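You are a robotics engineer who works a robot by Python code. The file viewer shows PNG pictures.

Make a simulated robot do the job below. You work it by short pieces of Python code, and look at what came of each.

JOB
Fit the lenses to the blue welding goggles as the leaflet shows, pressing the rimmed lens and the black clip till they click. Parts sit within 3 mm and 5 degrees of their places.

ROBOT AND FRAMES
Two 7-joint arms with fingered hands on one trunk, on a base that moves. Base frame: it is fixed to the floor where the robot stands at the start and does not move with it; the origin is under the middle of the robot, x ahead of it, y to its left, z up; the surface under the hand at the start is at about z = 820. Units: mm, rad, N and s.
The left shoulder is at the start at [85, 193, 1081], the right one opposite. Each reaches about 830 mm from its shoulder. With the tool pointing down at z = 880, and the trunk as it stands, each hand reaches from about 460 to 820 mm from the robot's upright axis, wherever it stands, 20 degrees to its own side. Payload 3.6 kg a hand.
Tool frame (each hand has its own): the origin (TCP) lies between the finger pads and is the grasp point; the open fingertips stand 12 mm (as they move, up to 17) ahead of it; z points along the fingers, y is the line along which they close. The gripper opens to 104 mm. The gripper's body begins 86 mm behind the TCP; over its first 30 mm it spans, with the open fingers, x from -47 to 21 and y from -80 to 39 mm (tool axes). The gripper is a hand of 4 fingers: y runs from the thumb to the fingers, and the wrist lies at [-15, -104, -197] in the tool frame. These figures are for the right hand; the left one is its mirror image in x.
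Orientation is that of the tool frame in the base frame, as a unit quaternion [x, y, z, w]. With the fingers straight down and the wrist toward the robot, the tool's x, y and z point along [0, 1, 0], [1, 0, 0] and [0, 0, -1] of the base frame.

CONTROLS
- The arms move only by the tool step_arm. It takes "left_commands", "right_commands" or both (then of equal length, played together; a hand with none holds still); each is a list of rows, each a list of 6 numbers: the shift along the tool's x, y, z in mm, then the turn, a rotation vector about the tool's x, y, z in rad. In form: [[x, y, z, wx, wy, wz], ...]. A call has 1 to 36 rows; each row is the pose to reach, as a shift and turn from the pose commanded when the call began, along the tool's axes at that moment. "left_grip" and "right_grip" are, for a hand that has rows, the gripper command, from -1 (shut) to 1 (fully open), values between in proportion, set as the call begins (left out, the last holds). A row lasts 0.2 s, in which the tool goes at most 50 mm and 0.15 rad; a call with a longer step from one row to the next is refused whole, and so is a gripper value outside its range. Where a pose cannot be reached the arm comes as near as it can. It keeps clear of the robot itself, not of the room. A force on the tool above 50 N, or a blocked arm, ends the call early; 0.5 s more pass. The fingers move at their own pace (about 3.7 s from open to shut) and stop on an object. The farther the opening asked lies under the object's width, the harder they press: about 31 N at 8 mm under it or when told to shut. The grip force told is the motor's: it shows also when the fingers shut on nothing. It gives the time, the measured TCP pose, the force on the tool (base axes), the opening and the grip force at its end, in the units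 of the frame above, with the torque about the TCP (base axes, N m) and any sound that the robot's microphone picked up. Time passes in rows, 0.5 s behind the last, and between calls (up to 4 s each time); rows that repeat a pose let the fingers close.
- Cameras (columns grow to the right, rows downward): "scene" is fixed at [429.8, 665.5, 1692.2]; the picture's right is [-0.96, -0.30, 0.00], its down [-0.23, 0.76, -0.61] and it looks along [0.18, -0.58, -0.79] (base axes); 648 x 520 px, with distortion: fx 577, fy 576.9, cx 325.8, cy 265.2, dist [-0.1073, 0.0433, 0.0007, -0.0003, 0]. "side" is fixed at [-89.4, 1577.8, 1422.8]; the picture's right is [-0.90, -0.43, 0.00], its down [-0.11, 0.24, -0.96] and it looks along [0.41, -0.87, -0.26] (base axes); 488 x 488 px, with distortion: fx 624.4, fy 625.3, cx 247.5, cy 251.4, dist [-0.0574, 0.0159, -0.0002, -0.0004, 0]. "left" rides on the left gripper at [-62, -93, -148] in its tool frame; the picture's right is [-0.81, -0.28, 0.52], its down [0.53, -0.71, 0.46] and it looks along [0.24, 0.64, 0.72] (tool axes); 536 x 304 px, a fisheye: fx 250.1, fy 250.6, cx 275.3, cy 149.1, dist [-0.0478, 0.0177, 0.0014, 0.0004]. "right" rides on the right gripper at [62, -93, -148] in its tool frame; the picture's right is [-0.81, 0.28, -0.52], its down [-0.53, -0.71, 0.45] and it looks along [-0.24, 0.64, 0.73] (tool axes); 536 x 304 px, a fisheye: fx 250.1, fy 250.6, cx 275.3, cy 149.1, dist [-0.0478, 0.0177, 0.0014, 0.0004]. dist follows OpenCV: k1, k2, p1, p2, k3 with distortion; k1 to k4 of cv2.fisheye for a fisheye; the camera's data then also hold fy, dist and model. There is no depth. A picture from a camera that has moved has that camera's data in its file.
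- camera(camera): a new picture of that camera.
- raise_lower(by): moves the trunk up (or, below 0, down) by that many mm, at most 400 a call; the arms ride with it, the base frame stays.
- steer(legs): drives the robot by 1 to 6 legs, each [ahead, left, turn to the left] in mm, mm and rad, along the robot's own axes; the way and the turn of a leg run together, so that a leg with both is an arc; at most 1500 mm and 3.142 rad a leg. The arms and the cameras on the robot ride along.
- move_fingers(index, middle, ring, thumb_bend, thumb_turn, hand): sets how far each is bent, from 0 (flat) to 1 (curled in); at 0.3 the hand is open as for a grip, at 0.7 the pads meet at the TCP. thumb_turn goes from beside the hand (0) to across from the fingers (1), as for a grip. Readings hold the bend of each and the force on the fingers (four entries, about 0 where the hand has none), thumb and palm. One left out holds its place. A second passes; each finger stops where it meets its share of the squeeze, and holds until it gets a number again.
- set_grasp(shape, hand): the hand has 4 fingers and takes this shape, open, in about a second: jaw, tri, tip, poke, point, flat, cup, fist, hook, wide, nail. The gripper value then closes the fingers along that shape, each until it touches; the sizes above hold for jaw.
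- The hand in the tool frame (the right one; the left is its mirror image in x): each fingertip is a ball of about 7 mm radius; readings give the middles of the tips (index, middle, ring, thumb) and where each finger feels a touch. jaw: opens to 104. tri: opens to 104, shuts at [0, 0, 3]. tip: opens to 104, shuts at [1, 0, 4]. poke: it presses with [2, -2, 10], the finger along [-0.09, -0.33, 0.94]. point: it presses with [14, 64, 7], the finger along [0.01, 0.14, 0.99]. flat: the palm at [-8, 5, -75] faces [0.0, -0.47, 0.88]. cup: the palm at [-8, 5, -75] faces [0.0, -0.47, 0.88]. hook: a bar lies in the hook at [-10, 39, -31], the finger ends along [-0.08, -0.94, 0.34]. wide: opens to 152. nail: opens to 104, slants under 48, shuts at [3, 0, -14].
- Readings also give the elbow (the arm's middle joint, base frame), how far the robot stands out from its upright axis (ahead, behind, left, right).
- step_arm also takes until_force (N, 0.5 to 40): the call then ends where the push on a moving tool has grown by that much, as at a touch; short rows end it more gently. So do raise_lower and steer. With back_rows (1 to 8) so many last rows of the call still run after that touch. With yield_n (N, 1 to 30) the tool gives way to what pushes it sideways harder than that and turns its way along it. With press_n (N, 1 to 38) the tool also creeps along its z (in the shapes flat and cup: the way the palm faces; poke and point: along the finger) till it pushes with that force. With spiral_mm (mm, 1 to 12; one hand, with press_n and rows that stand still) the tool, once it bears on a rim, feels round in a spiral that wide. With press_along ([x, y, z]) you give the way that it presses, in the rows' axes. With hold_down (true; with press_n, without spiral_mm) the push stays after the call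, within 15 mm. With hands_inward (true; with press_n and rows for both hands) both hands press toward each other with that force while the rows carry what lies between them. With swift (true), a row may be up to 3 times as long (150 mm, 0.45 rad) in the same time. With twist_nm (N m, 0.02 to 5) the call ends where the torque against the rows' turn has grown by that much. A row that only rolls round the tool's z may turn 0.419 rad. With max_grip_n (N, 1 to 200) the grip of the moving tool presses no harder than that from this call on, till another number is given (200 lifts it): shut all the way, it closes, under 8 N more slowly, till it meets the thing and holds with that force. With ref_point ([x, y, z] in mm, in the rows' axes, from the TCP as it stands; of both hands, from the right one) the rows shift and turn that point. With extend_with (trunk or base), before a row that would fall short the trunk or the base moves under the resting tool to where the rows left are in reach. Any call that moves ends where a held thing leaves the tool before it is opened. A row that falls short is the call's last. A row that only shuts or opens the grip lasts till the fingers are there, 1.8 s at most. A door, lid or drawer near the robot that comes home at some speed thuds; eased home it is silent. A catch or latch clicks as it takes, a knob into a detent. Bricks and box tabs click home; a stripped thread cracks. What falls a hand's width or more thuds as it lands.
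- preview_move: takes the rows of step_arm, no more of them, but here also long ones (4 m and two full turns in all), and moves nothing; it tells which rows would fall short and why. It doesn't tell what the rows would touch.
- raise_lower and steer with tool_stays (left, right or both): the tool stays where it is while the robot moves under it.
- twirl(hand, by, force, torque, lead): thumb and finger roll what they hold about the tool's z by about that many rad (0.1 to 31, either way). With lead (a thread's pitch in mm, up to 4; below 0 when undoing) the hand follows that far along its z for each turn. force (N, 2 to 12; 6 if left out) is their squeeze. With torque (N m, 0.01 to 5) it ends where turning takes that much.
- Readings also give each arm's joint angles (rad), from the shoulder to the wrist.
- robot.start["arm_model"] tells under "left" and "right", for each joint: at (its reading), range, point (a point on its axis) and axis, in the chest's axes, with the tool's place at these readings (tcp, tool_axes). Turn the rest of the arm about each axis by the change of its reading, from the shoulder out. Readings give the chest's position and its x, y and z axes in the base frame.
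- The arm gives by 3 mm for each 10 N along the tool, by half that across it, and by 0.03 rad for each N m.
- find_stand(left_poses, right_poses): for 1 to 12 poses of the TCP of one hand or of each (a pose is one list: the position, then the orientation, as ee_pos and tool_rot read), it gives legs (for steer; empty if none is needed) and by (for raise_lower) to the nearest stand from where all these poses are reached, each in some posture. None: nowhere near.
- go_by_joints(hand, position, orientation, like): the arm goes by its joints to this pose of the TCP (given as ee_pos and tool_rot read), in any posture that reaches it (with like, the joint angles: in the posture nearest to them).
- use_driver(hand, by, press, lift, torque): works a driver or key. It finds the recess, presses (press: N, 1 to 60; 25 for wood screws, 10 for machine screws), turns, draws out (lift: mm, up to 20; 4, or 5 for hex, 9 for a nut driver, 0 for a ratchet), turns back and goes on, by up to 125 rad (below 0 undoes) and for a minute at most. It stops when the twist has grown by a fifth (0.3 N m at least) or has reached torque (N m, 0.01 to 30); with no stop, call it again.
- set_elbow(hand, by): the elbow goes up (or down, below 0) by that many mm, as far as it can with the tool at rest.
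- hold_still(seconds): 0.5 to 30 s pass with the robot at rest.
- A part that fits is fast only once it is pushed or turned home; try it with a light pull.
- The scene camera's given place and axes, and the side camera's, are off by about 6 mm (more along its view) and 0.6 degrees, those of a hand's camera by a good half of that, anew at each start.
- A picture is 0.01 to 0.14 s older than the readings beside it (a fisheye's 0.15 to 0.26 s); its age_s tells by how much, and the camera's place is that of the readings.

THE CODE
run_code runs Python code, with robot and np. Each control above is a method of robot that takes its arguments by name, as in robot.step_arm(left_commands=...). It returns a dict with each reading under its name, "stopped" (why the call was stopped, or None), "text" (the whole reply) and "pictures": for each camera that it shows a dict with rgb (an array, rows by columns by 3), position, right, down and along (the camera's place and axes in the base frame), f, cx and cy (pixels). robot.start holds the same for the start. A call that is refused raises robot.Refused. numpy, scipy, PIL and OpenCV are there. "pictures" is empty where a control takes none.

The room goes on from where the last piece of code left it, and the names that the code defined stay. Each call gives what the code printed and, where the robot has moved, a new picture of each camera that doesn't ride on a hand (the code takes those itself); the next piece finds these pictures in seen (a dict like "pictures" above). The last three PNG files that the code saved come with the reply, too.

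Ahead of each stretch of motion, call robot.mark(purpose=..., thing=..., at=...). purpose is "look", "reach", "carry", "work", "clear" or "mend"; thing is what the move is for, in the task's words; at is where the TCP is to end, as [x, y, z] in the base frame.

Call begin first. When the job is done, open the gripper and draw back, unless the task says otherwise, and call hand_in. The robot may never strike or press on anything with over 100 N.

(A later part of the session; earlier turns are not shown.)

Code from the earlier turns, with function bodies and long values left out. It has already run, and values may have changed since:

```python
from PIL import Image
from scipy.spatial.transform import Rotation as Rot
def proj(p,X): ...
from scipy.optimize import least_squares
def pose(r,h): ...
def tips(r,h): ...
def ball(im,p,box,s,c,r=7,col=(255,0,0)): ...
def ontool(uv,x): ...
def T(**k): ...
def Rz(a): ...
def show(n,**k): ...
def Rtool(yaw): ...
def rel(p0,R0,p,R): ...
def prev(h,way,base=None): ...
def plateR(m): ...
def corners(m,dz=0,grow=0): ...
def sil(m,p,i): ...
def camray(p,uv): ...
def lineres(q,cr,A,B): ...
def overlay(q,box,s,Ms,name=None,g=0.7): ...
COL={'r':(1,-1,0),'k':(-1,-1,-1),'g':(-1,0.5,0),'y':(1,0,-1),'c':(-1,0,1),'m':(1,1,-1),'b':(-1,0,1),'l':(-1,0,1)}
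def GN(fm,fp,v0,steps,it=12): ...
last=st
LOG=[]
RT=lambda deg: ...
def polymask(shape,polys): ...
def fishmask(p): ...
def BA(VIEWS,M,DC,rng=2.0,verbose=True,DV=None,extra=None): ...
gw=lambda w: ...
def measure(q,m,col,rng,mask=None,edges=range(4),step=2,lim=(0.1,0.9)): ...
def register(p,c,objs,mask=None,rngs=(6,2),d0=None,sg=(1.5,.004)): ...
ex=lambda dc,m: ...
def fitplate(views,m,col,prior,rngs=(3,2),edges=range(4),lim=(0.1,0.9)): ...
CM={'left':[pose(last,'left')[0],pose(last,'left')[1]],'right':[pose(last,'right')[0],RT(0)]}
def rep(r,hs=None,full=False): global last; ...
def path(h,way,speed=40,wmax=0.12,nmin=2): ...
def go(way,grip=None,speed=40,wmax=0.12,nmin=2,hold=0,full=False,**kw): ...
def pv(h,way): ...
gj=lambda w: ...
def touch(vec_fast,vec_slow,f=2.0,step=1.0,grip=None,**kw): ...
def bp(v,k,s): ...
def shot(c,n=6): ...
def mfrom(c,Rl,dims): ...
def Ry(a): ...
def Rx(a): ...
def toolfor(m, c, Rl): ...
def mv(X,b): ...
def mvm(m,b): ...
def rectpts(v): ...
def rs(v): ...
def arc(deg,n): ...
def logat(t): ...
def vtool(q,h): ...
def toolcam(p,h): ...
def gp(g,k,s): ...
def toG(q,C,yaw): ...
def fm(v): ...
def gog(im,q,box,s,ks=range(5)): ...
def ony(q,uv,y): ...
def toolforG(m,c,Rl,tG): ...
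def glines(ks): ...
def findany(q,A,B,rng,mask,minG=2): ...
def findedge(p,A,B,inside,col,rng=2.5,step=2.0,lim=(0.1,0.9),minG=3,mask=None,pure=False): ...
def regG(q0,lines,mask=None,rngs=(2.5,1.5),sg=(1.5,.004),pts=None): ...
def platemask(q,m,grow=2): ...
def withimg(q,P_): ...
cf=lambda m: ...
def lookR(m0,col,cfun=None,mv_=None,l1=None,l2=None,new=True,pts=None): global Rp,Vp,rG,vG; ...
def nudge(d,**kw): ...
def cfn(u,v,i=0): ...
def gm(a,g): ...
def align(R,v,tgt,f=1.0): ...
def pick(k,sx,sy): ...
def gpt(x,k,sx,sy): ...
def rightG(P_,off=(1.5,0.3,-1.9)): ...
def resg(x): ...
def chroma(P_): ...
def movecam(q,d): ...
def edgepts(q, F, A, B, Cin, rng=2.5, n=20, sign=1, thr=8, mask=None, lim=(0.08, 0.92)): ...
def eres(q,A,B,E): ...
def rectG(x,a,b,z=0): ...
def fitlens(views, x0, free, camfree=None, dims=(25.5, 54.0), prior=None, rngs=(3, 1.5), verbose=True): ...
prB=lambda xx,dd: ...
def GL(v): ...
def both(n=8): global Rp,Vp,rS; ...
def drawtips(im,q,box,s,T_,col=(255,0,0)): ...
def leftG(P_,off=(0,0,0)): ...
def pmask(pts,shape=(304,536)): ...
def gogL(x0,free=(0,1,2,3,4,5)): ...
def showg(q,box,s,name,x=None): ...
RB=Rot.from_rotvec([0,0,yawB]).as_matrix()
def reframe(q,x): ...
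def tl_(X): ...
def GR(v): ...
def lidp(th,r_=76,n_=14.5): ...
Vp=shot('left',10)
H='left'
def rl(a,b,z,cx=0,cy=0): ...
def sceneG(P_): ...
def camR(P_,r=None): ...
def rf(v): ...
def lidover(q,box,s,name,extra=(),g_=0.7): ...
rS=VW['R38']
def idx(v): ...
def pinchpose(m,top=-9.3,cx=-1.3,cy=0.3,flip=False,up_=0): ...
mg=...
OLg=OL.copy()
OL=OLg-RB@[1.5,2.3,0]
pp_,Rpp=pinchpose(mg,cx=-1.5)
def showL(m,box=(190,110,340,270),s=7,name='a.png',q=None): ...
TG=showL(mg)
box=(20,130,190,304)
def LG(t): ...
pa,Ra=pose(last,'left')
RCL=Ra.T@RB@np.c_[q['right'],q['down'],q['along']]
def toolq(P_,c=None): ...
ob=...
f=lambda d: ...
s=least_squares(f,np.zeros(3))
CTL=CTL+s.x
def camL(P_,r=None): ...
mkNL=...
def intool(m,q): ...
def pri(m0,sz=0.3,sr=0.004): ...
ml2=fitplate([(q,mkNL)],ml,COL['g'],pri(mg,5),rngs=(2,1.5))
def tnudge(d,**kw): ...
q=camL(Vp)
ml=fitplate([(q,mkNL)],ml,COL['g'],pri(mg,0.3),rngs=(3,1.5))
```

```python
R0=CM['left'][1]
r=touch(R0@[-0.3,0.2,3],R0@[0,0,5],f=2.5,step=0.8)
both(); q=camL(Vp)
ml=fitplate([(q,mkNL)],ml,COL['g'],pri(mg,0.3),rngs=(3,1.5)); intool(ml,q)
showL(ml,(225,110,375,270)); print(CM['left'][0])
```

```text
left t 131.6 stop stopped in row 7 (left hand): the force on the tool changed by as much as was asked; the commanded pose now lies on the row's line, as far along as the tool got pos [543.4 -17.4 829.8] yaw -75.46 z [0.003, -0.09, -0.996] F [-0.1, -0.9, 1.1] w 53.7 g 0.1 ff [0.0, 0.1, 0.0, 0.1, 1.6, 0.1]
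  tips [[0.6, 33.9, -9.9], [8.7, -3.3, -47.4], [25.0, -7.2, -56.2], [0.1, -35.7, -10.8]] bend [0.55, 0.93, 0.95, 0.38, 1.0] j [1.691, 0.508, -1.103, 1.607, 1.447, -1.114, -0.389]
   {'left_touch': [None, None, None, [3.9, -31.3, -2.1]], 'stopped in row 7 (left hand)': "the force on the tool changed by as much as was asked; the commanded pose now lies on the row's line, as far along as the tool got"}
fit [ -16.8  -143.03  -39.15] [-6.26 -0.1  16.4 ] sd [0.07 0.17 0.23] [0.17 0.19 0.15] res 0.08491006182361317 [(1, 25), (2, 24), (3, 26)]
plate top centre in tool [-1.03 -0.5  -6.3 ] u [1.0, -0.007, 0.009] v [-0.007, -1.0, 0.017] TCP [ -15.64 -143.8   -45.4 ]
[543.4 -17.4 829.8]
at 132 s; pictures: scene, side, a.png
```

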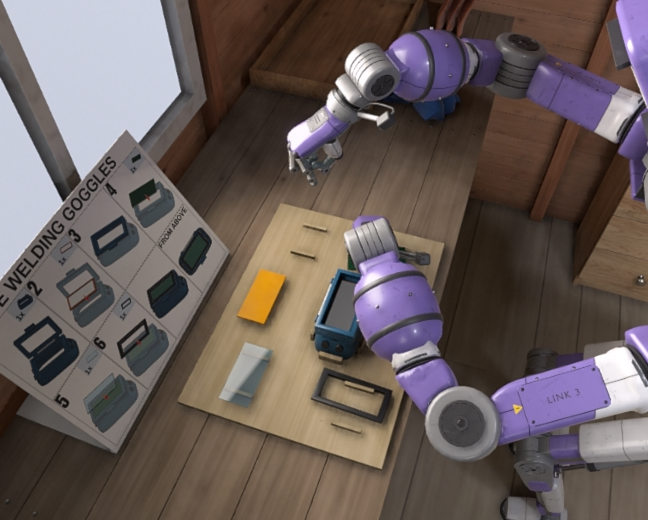

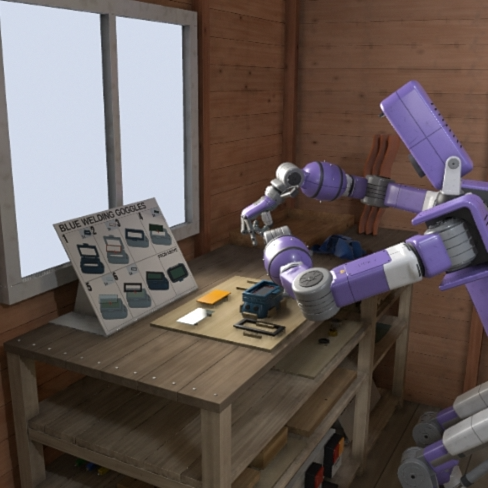

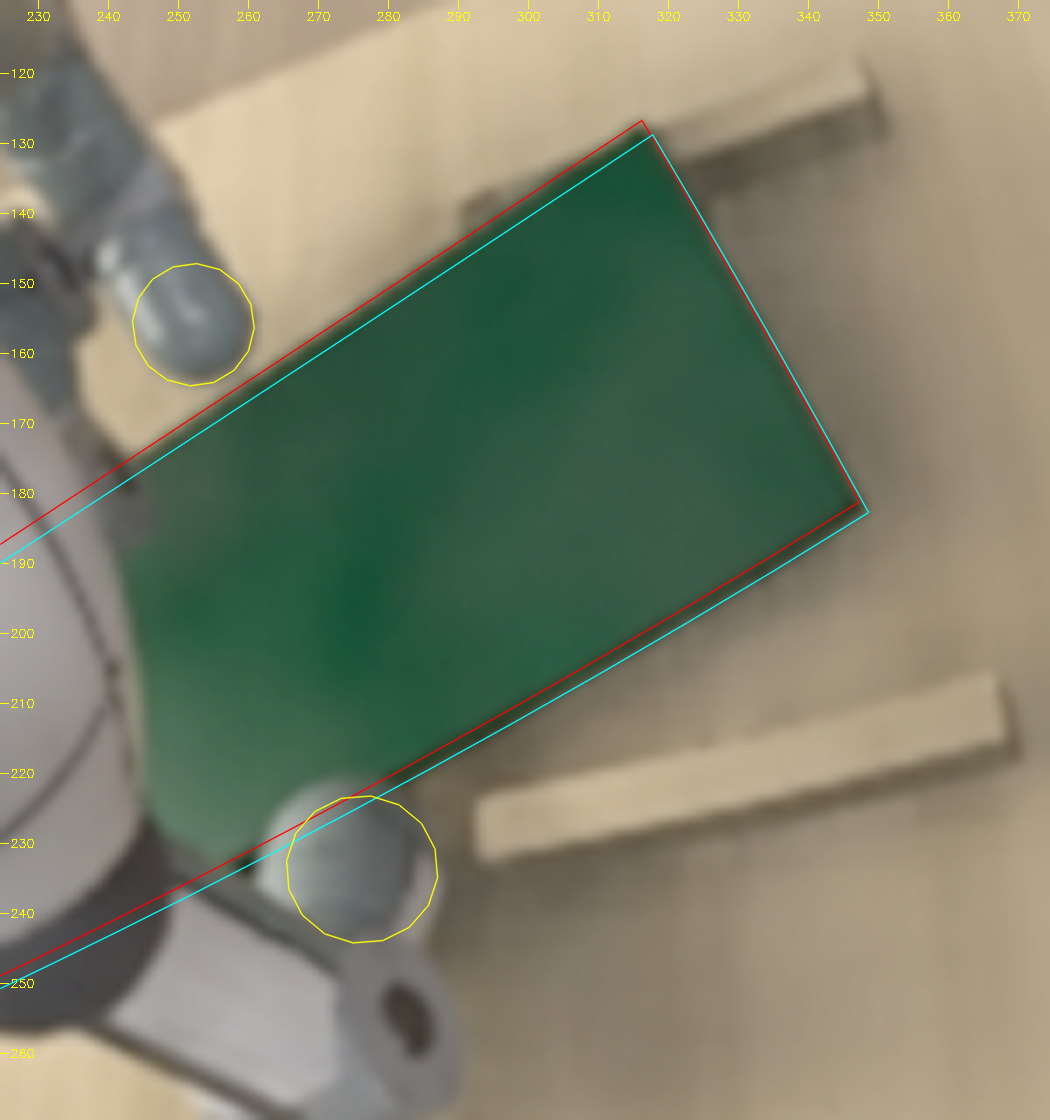

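```python
def trows(ds,grip=None,**kw):
    p0,R0=CM[H]; a={H+'_commands':[list(map(float,d))+[0,0,0] for d in ds]}
    if grip is not None: a[H+'_grip']=grip
    r=robot.step_arm(**a,**kw); CM[H]=[p0+R0@np.array(ds[-1],float) if r['stopped'] is None else pose(r,H)[0],R0]; rep(r); return r
trows([[0,0,1.6],[0,0,2.4],[0,0,2.4]],grip=gj(50),max_grip_n=5)
both(); q=camL(Vp)
ml=fitplate([(q,mkNL)],ml,COL['g'],pri(mg,0.3),rngs=(3,1.5)); intool(ml,q)
showL(ml,(225,110,375,270))
```

```text
left t 132.7 stop None pos [543.1 -17.7 827.9] yaw -75.46 z [0.003, -0.09, -0.996] F [-1.3, 0.4, 2.9] w 52.7 g 5.2 ff [1.8, 0.0, 0.1, 0.0, 2.9, 0.0]
  tips [[-0.7, 30.5, -11.4], [8.6, -3.5, -54.9], [24.6, -5.1, -62.9], [-0.2, -30.8, -12.4]] bend [0.59, 0.98, 1.0, 0.38, 1.0] j [1.689, 0.506, -1.103, 1.604, 1.445, -1.112, -0.393]
   {'left_touch': [[-0.4, 24.3, -9.0], None, None, [0.8, -26.4, -6.7]]}
fit [ -17.57 -142.85  -39.18] [-6.22 -0.16 16.35] sd [0.07 0.18 0.23] [0.17 0.19 0.15] res 0.07468001893571341 [(1, 25), (2, 25), (3, 24)]
plate top centre in tool [-1.39 -0.93 -8.21] u [1.0, -0.006, 0.008] v [-0.006, -1.0, 0.017] TCP [ -15.93 -144.1   -47.3 ]
at 133 s; pictures: scene, side, a.png
```

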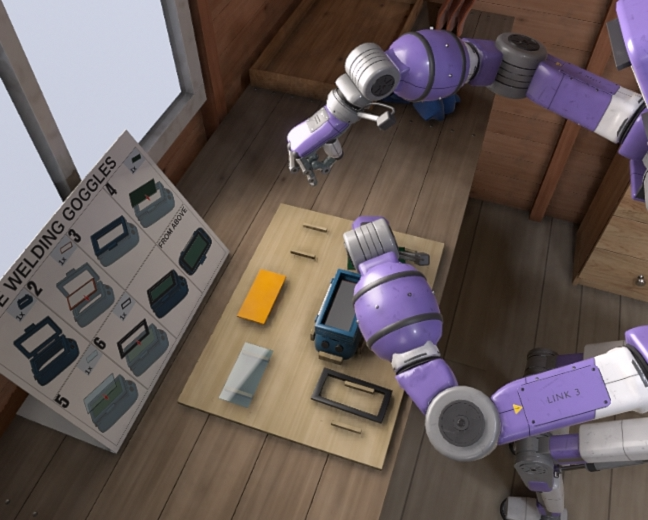

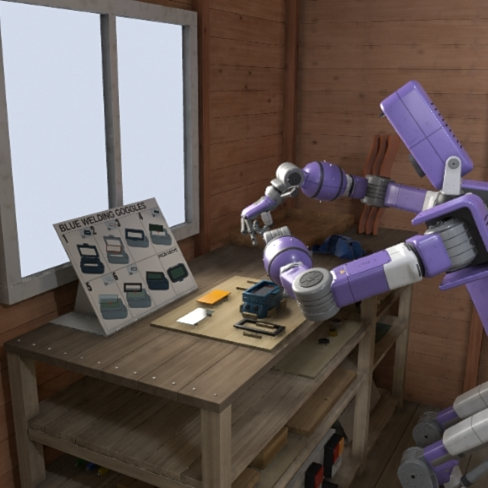

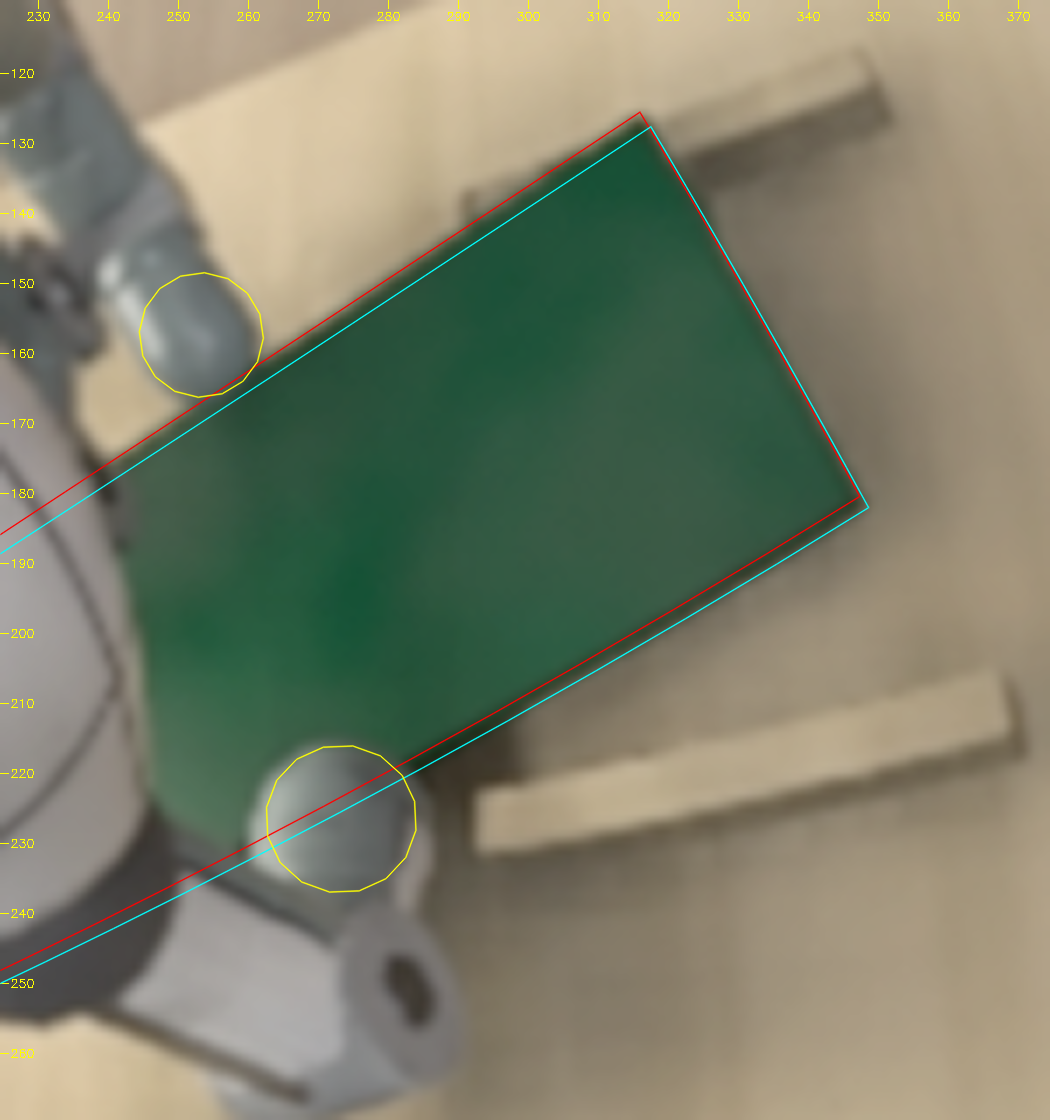

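```python
trows([[0,0,0.3],[0,0,0.3],[0,0,0.3]],grip=gj(36),max_grip_n=5)
both(); q=camL(Vp)
ml=fitplate([(q,mkNL)],ml,COL['g'],pri(mg,1,0.02),rngs=(3,1.5)); intool(ml,q)
showL(ml,(225,110,375,270))
```

```text
left t 133.4 stop None pos [543.2 -18.1 827.8] yaw -75.46 z [0.003, -0.09, -0.996] F [-1.0, 0.2, 3.3] w 52.7 g 5.1 ff [1.7, 0.1, 0.0, 0.0, 3.5, 0.0]
  tips [[-0.7, 30.5, -11.4], [8.5, -2.4, -57.3], [25.4, -4.3, -63.7], [-0.2, -30.8, -12.4]] bend [0.59, 1.0, 1.0, 0.38, 1.0] j [1.689, 0.504, -1.105, 1.602, 1.445, -1.112, -0.393]
   {'left_mean force': [-0.53, 1.2, 2.59], 'left_touch': [[-0.3, 24.6, -8.8], None, None, [0.0, -26.1, -5.8]], 'right_mean force': [0.02, -0.23, -0.24]}
fit [ -17.37 -143.02  -39.1 ] [-6.38 -0.22 16.33] sd [0.21 0.58 0.83] [0.61 0.35 0.18] res 0.08388397481189944 [(1, 25), (2, 25), (3, 24)]
plate top centre in tool [-1.24 -1.11 -8.41] u [1.0, -0.005, 0.008] v [-0.005, -1.0, 0.02] TCP [ -15.82 -144.5   -47.4 ]
at 133 s; pictures: scene, side, a.png
```

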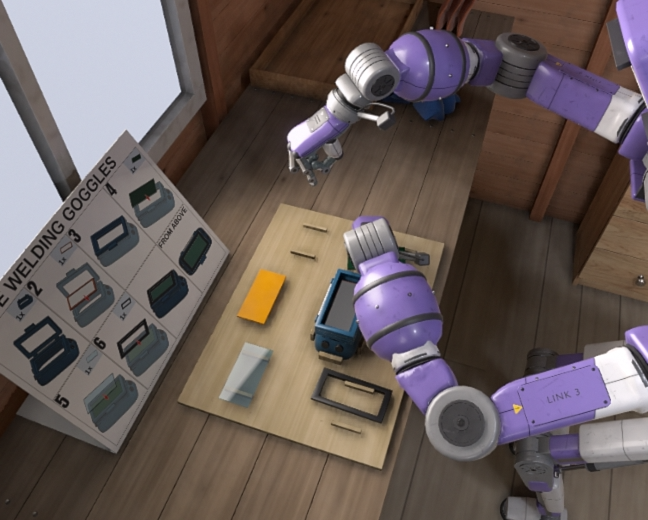

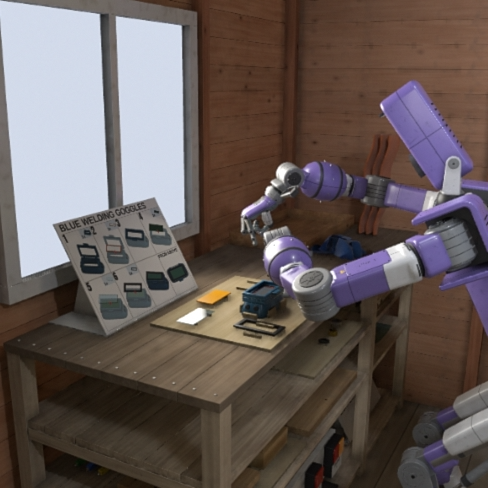

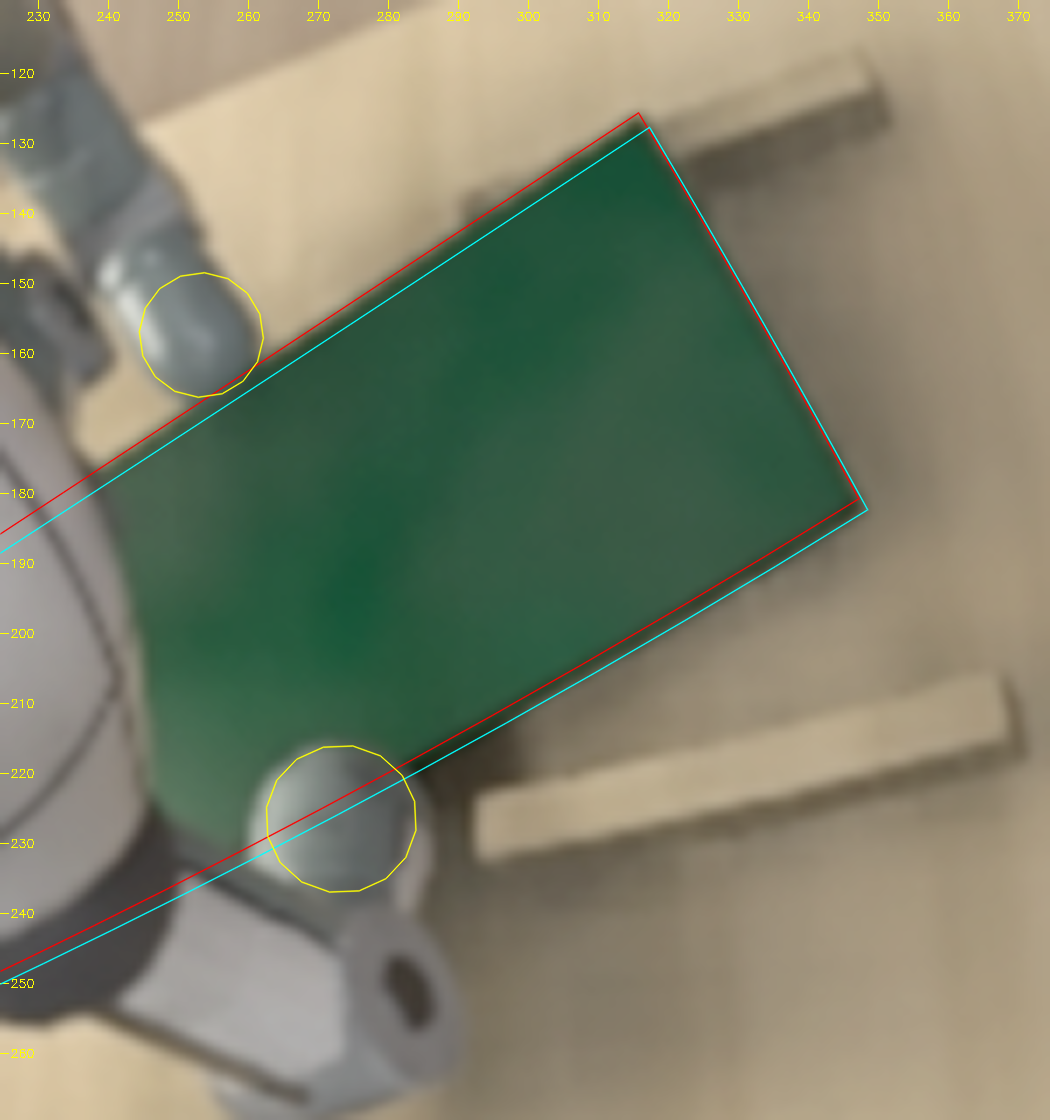

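```python
robot.mark(purpose="carry",thing="green lens",at=(OLg+[0,0,8]).round(1).tolist())
trows([[0,0,-1],[0,0,-2],[0,0,-3.5],[0,0,-5.5],[0,0,-7],[0,0,-7]])
both(); q=camL(Vp); m0=ml.copy(); m0[2]+=4
ml=fitplate([(q,mkNL)],m0,COL['g'],pri(m0,4,0.05),rngs=(5,3,1.5)); intool(ml,q)
showL(ml,(225,110,375,270))
```

```text
left t 134.9 stop stopped in row 6 (left hand): the held thing left the tool; the commanded pose is now the measured one pos [542.4 -16.4 833.7] yaw -75.46 z [0.003, -0.09, -0.996] F [0.8, 0.4, -0.2] w 41.2 g 0.0 ff [0.1, 0.0, 0.0, 0.0, 0.1, 0.0]
  tips [[-0.9, 28.0, -13.0], [7.1, -3.3, -52.6], [25.7, -6.3, -60.2], [-1.7, -29.5, -14.3]] bend [0.63, 0.96, 0.98, 0.4, 1.0] j [1.698, 0.508, -1.098, 1.609, 1.45, -1.122, -0.386]
   {'stopped in row 6 (left hand)': 'the held thing left the tool; the commanded pose is now the measured one'}
fit [ -19.64 -137.46  -30.14] [-8.5  -1.33 15.86] sd [0.55 1.5  2.31] [1.92 0.69 0.22] res 0.13148849243345298 [(1, 24), (2, 26), (3, 15)]
plate top centre in tool [ -1.6   -4.95 -11.82] u [1.0, 0.004, -0.001] v [0.004, -0.998, 0.061] TCP [ -16.67 -142.82  -41.5 ]
at 135 s; pictures: scene, side, a.png
```

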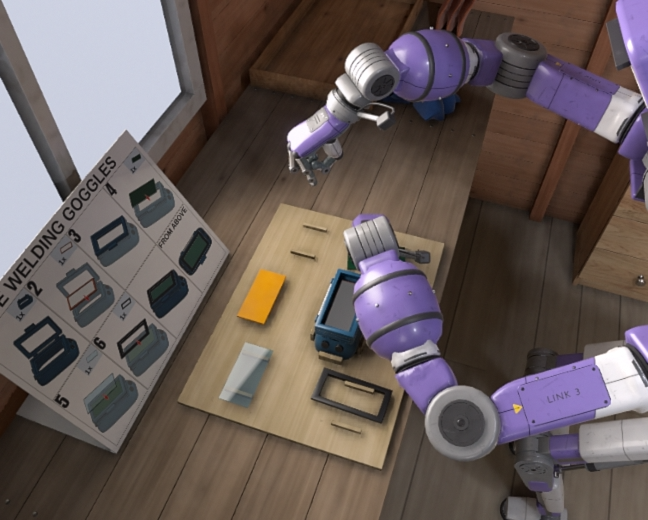

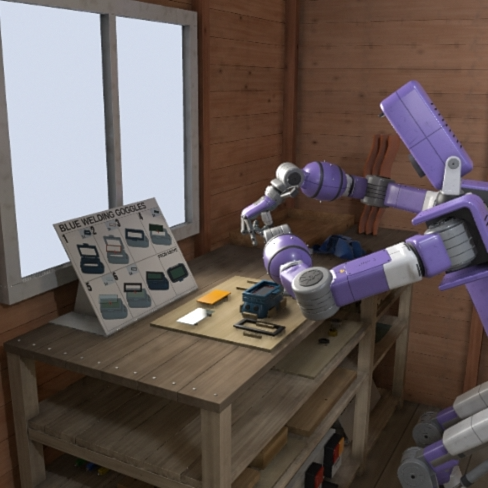

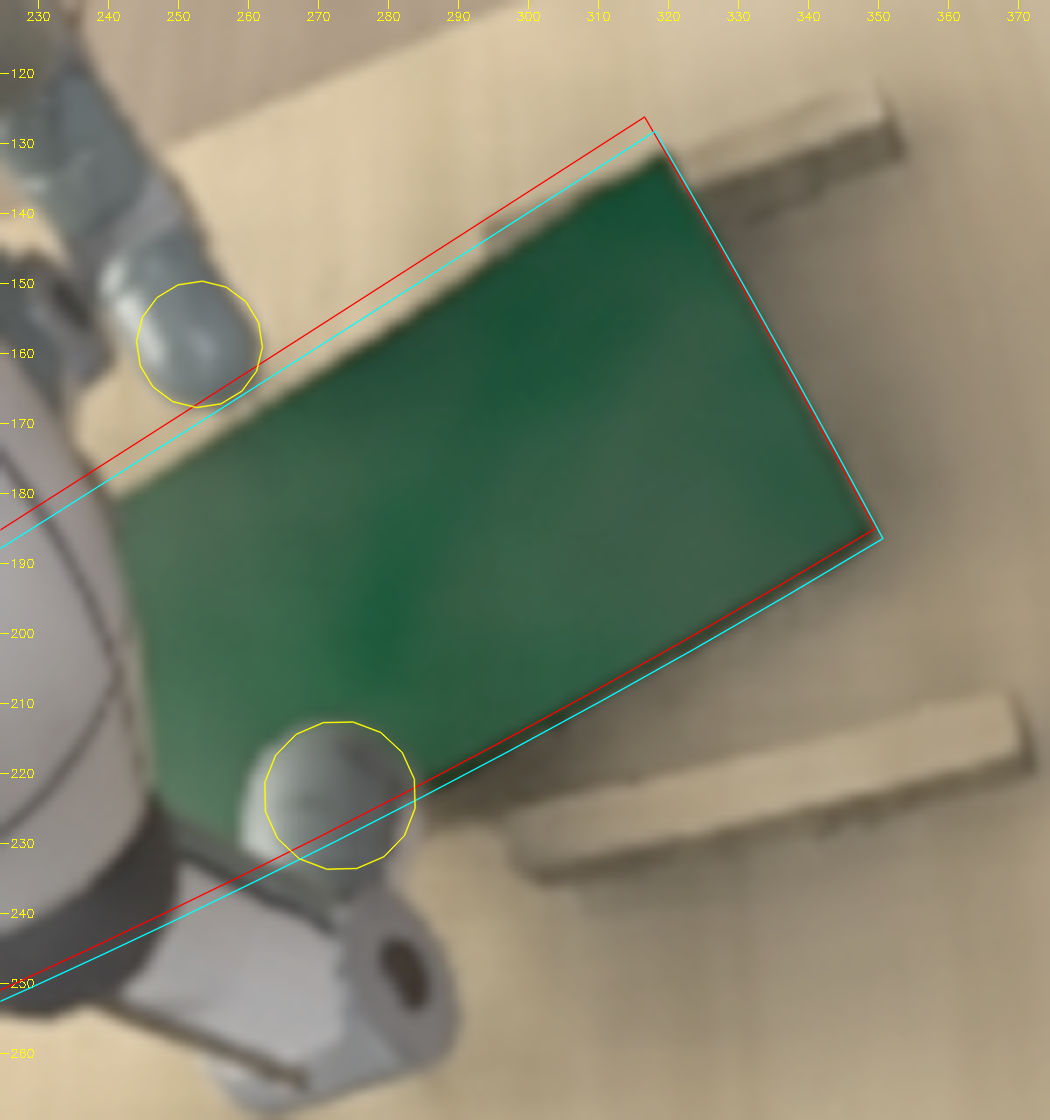

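```python
ml=fitplate([(q,mkNL)],np.r_[-17.5,-143,mg[2:]],COL['g'],pri(mg,0.3),rngs=(4,2,1.5)); c,Rm=intool(ml,q)
pa,Ra=pose(last,'left'); CM['left']=[pa,Ra]
robot.mark(purpose="mend",thing="green lens",at=[543.2,-18,828])
Rn_=Ra@Rot.from_rotvec([np.radians(-2.1),0,0]).as_matrix(); print('index side dz',(Rn_@[0,25,0]-Ra@[0,25,0]))
pt=pa+Ra@c-Rn_@[-0.9,-0.6,-5.2]
go([(pa*0.7+pt*0.3,Rn_),(pt,Rn_)],grip=gj(53.2),speed=1,nmin=4,hold=1)
both(); q=camL(Vp)
ml=fitplate([(q,mkNL)],ml,COL['g'],pri(mg,0.3),rngs=(3,1.5)); c,Rm=intool(ml,q)
showL(ml,(225,110,375,270))
```

```text
fit [ -17.89 -141.9   -39.49] [-5.96 -0.16 16.01] sd [0.07 0.17 0.23] [0.17 0.19 0.14] res 0.10296130331576064 [(1, 25), (2, 24), (3, 33)]
plate top centre in tool [-0.96 -1.04 -2.1 ] u [1.0, 0.0, 0.007] v [0.0, -1.0, 0.013] TCP [ -16.67 -142.82  -41.5 ]
index side dz [-0.01  0.1   0.91]
left t 136.5 stop None pos [543.4 -15.6 830.8] yaw -75.44 z [0.016, -0.125, -0.992] F [0.5, -0.1, 0.4] w 53.1 g 0.0 ff [0.0, 0.0, 0.0, 0.0, 1.1, 0.0]
  tips [[0.4, 33.9, -9.7], [8.9, -2.5, -46.4], [25.2, -6.9, -55.4], [0.3, -34.8, -11.1]] bend [0.56, 0.93, 0.95, 0.38, 1.0] j [1.67, 0.522, -1.084, 1.618, 1.457, -1.091, -0.408]
   {'left_touch': [None, None, None, [3.4, -30.8, -2.1]]}
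fit [ -17.06 -141.73  -39.41] [-6.01 -0.22 15.9 ] sd [0.08 0.19 0.23] [0.16 0.19 0.15] res 0.09120550185991828 [(1, 25), (2, 24), (3, 30)]
plate top centre in tool [-1.32 -0.01 -5.01] u [1.0, 0.002, 0.009] v [0.002, -1.0, -0.023] TCP [ -15.69 -142.    -44.4 ]
at 137 s; pictures: scene, side, a.png
```

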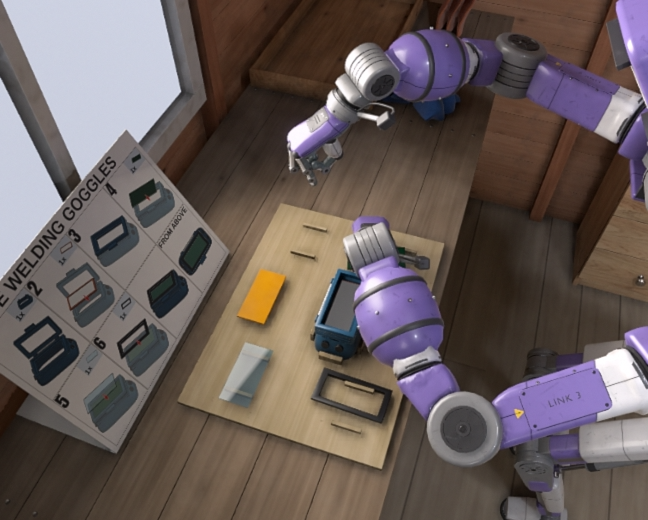

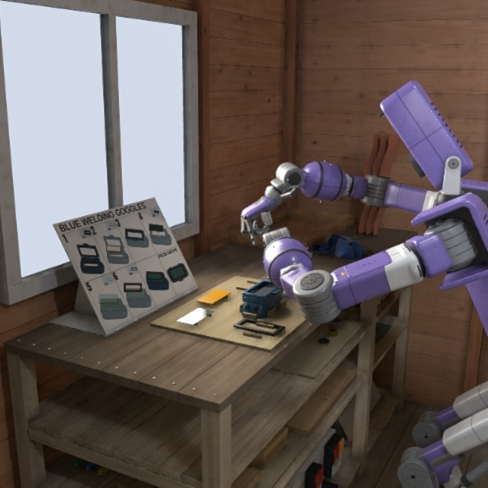

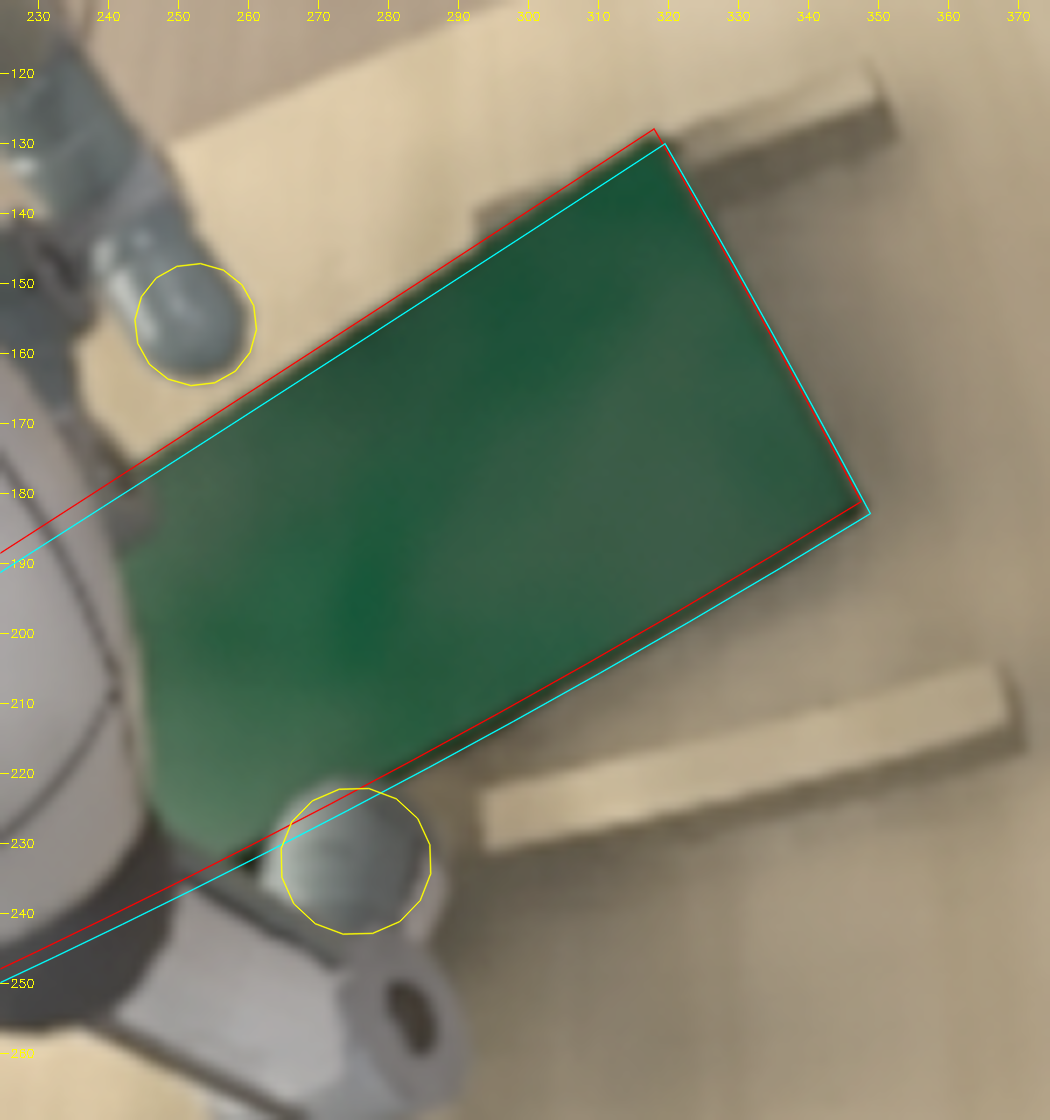

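```python
trows([[0,0.3,2.2],[0,0.5,3.3],[0,0.5,3.3]],grip=gj(50),max_grip_n=5)
both(); q=camL(Vp)
ml=fitplate([(q,mkNL)],ml,COL['g'],pri(mg,0.3),rngs=(3,1.5)); c,Rm=intool(ml,q)
```

```text
left t 137.6 stop None pos [543.9 -16.9 829.7] yaw -75.44 z [0.016, -0.125, -0.992] F [-0.1, 1.2, 3.3] w 52.2 g 4.8 ff [1.4, 0.0, 0.0, 0.1, 2.8, 0.0]
  tips [[-1.5, 29.8, -10.9], [8.9, -3.3, -53.8], [24.7, -5.7, -62.0], [-0.1, -30.4, -12.5]] bend [0.6, 0.98, 0.99, 0.38, 1.0] j [1.669, 0.52, -1.086, 1.614, 1.454, -1.087, -0.41]
   {'left_touch': [[-1.1, 24.8, -6.4], None, None, [0.6, -26.3, -6.6]]}
fit [ -16.74 -142.91  -39.02] [-6.35 -0.22 15.9 ] sd [0.08 0.19 0.23] [0.17 0.19 0.15] res 0.10336428571083121 [(1, 25), (2, 24), (3, 27)]
plate top centre in tool [-1.52  0.02 -6.51] u [1.0, 0.002, 0.011] v [0.002, -1.0, -0.017] TCP [ -15.15 -143.28  -45.5 ]
at 138 s; pictures: scene, side
```

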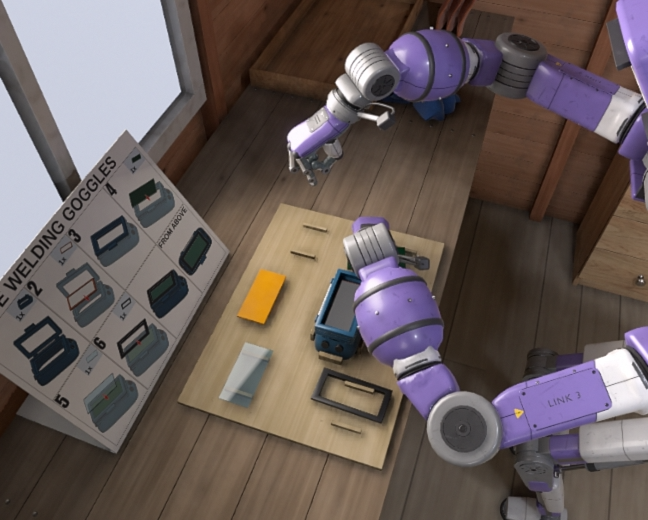

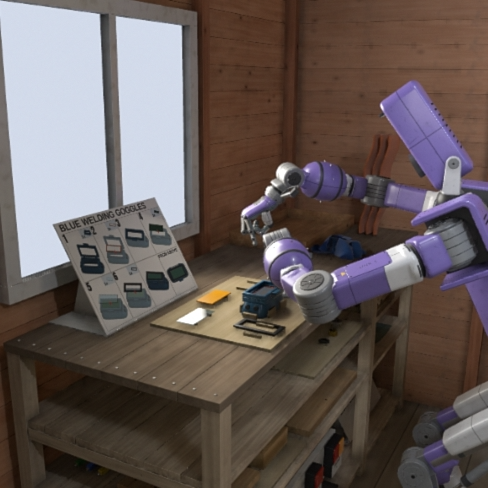

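```python
trows([[0,-0.3,-2],[-0.3,-0.3,-5.5],[-0.3,-0.3,-5.5]],grip=gj(54))
trows([[0,0,0],[0,0,0]],grip=gj(48.6))
both(); q=camL(Vp)
ml=fitplate([(q,mkNL)],ml,COL['g'],pri(mg,0.3),rngs=(3,1.5)); c,Rm=intool(ml,q)
showL(ml,(225,110,375,270))
```

```text
left t 138.7 stop None pos [543.2 -17.2 834.3] yaw -75.43 z [0.013, -0.121, -0.993] F [-0.3, -0.2, -0.2] w 53.9 g 0.0 ff [0.0, 0.0, 0.1, 0.0, 0.0, 0.1]
  tips [[0.5, 33.1, -8.6], [8.9, -4.4, -49.9], [24.4, -7.1, -57.6], [0.0, -33.4, -10.0]] bend [0.56, 0.95, 0.97, 0.38, 1.0] j [1.674, 0.52, -1.08, 1.618, 1.457, -1.094, -0.405]
left t 139.4 stop None pos [543.3 -17.2 834.3] yaw -75.43 z [0.013, -0.121, -0.993] F [-0.1, 0.9, 0.0] w 48.2 g 0.0 ff [0.1, 0.0, 0.0, 0.0, 0.0, 0.1]
  tips [[-1.6, 32.2, -14.5], [9.0, -3.1, -48.0], [25.2, -6.5, -55.0], [-1.5, -32.3, -14.0]] bend [0.59, 0.93, 0.95, 0.38, 1.0] j [1.674, 0.52, -1.08, 1.618, 1.457, -1.094, -0.407]
   {'left_mean force': [0.15, -0.03, -0.02], 'right_mean force': [-0.32, 0.11, 0.08]}
fit [ -17.09 -143.45  -39.05] [-6.3  -0.34 16.02] sd [0.07 0.18 0.23] [0.17 0.18 0.14] res 0.09586774256212614 [(1, 25), (2, 24), (3, 33)]
plate top centre in tool [-1.29 -0.29 -1.88] u [1.0, -0.0, 0.007] v [-0.0, -1.0, -0.014] TCP [ -15.75 -143.6   -40.9 ]
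at 139 s; pictures: scene, side, a.png
```

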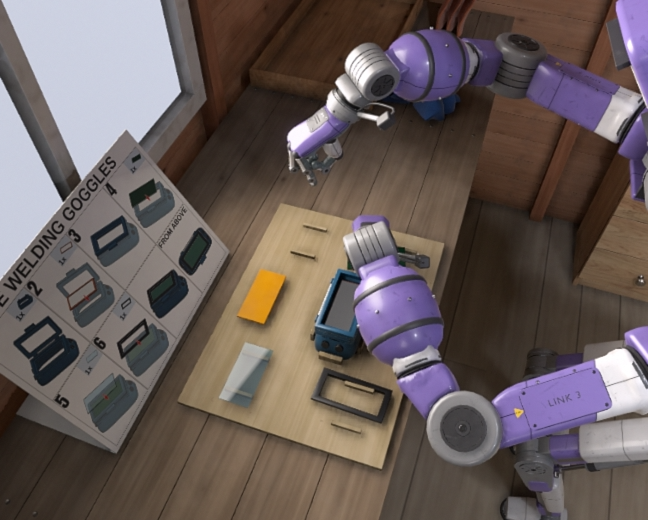

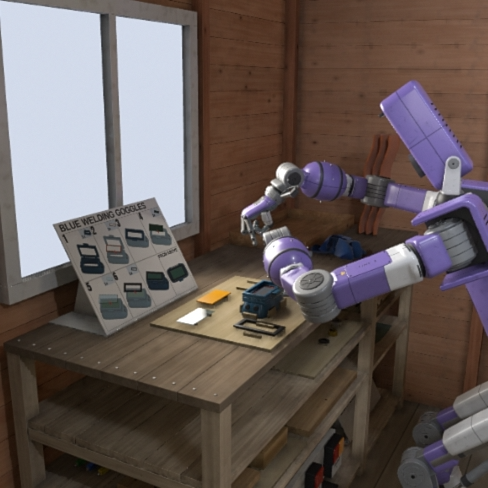

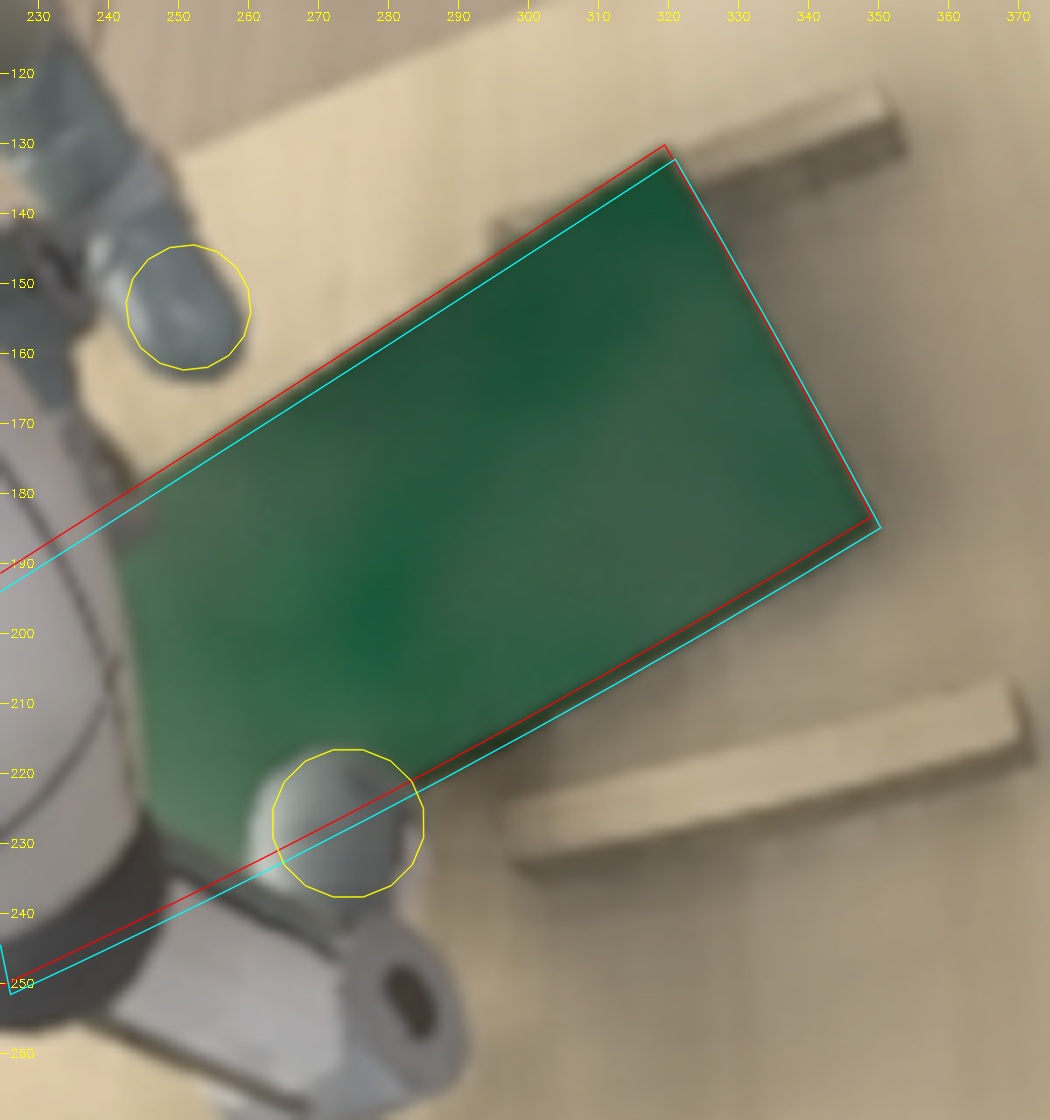

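```python
trows([[0,0.1,2.5],[0,0.1,4.5],[0,0.1,5.8],[0,0.1,6.4],[0,0.1,6.4]])
both(); q=camL(Vp)
ml=fitplate([(q,mkNL)],ml,COL['g'],pri(mg,0.3),rngs=(3,1.5)); c,Rm=intool(ml,q)
```

```text
left t 140.5 stop None pos [542.8 -16.  827.4] yaw -75.43 z [0.014, -0.123, -0.992] F [0.2, 0.6, 1.8] w 47.8 g 0.1 ff [0.1, 0.0, 0.0, 0.0, 1.3, 0.1]
  tips [[-1.6, 32.2, -14.5], [9.0, -3.1, -48.0], [25.2, -6.5, -55.0], [-1.5, -32.3, -14.0]] bend [0.59, 0.93, 0.95, 0.38, 1.0] j [1.662, 0.52, -1.084, 1.614, 1.452, -1.084, -0.414]
   {'left_touch': [None, None, None, [3.2, -33.1, -6.3]]}
fit [ -17.61 -142.23  -39.21] [-6.21 -0.11 15.85] sd [0.08 0.2  0.24] [0.17 0.2  0.16] res 0.08469497434523032 [(1, 24), (2, 24), (3, 22)]
plate top centre in tool [-1.38  0.51 -8.57] u [1.0, 0.003, 0.01] v [0.003, -1.0, -0.018] TCP [ -16.28 -142.41  -47.8 ]
at 141 s; pictures: scene, side
```

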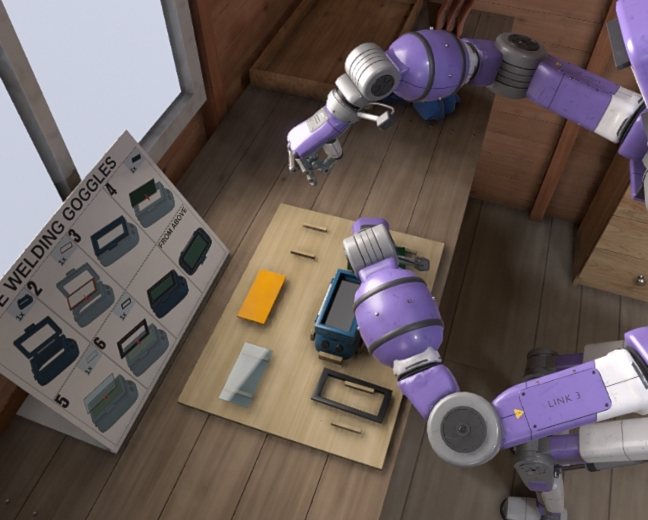

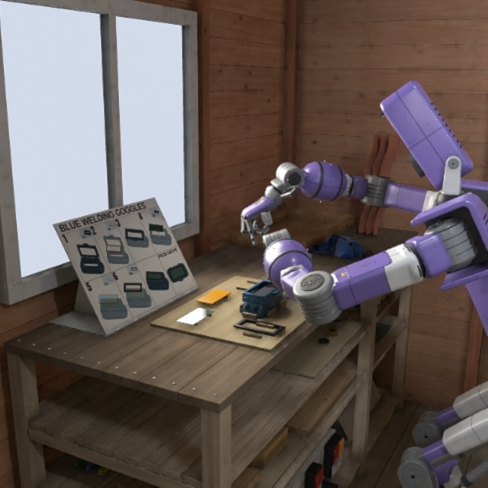

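```python
trows([[0,0,0]]*4,grip=gj(36),max_grip_n=5)
both(); q=camL(Vp)
ml=fitplate([(q,mkNL)],ml,COL['g'],pri(mg,0.5,0.01),rngs=(3,1.5)); c,Rm=intool(ml,q)
showL(ml,(225,110,375,270))
```

```text
left t 141.9 stop None pos [542.6 -15.9 827.3] yaw -75.43 z [0.014, -0.125, -0.992] F [0.6, 1.0, 2.0] w 45.1 g 4.7 ff [5.3, 0.0, 0.0, 0.0, 5.9, 0.0]
  tips [[-1.0, 31.2, -14.2], [8.6, -2.1, -55.2], [24.7, -7.2, -61.1], [-1.3, -30.3, -15.1]] bend [0.61, 0.98, 1.0, 0.41, 1.0] j [1.662, 0.52, -1.084, 1.614, 1.452, -1.086, -0.414]
   {'left_mean force': [0.1, 0.53, 1.4], 'left_touch': [[1.9, 26.8, -8.1], None, None, [1.4, -24.4, -8.4]], 'right_mean force': [0.02, -0.16, 0.11]}
fit [ -17.33 -142.85  -39.09] [-6.54 -0.14 16.15] sd [0.13 0.34 0.43] [0.3  0.3  0.16] res 0.08940688633330968 [(1, 24), (2, 24), (3, 22)]
plate top centre in tool [-1.12  1.37 -8.68] u [1.0, -0.003, 0.011] v [-0.003, -1.0, -0.014] TCP [ -16.48 -142.32  -47.9 ]
at 142 s; pictures: scene, side, a.png
```

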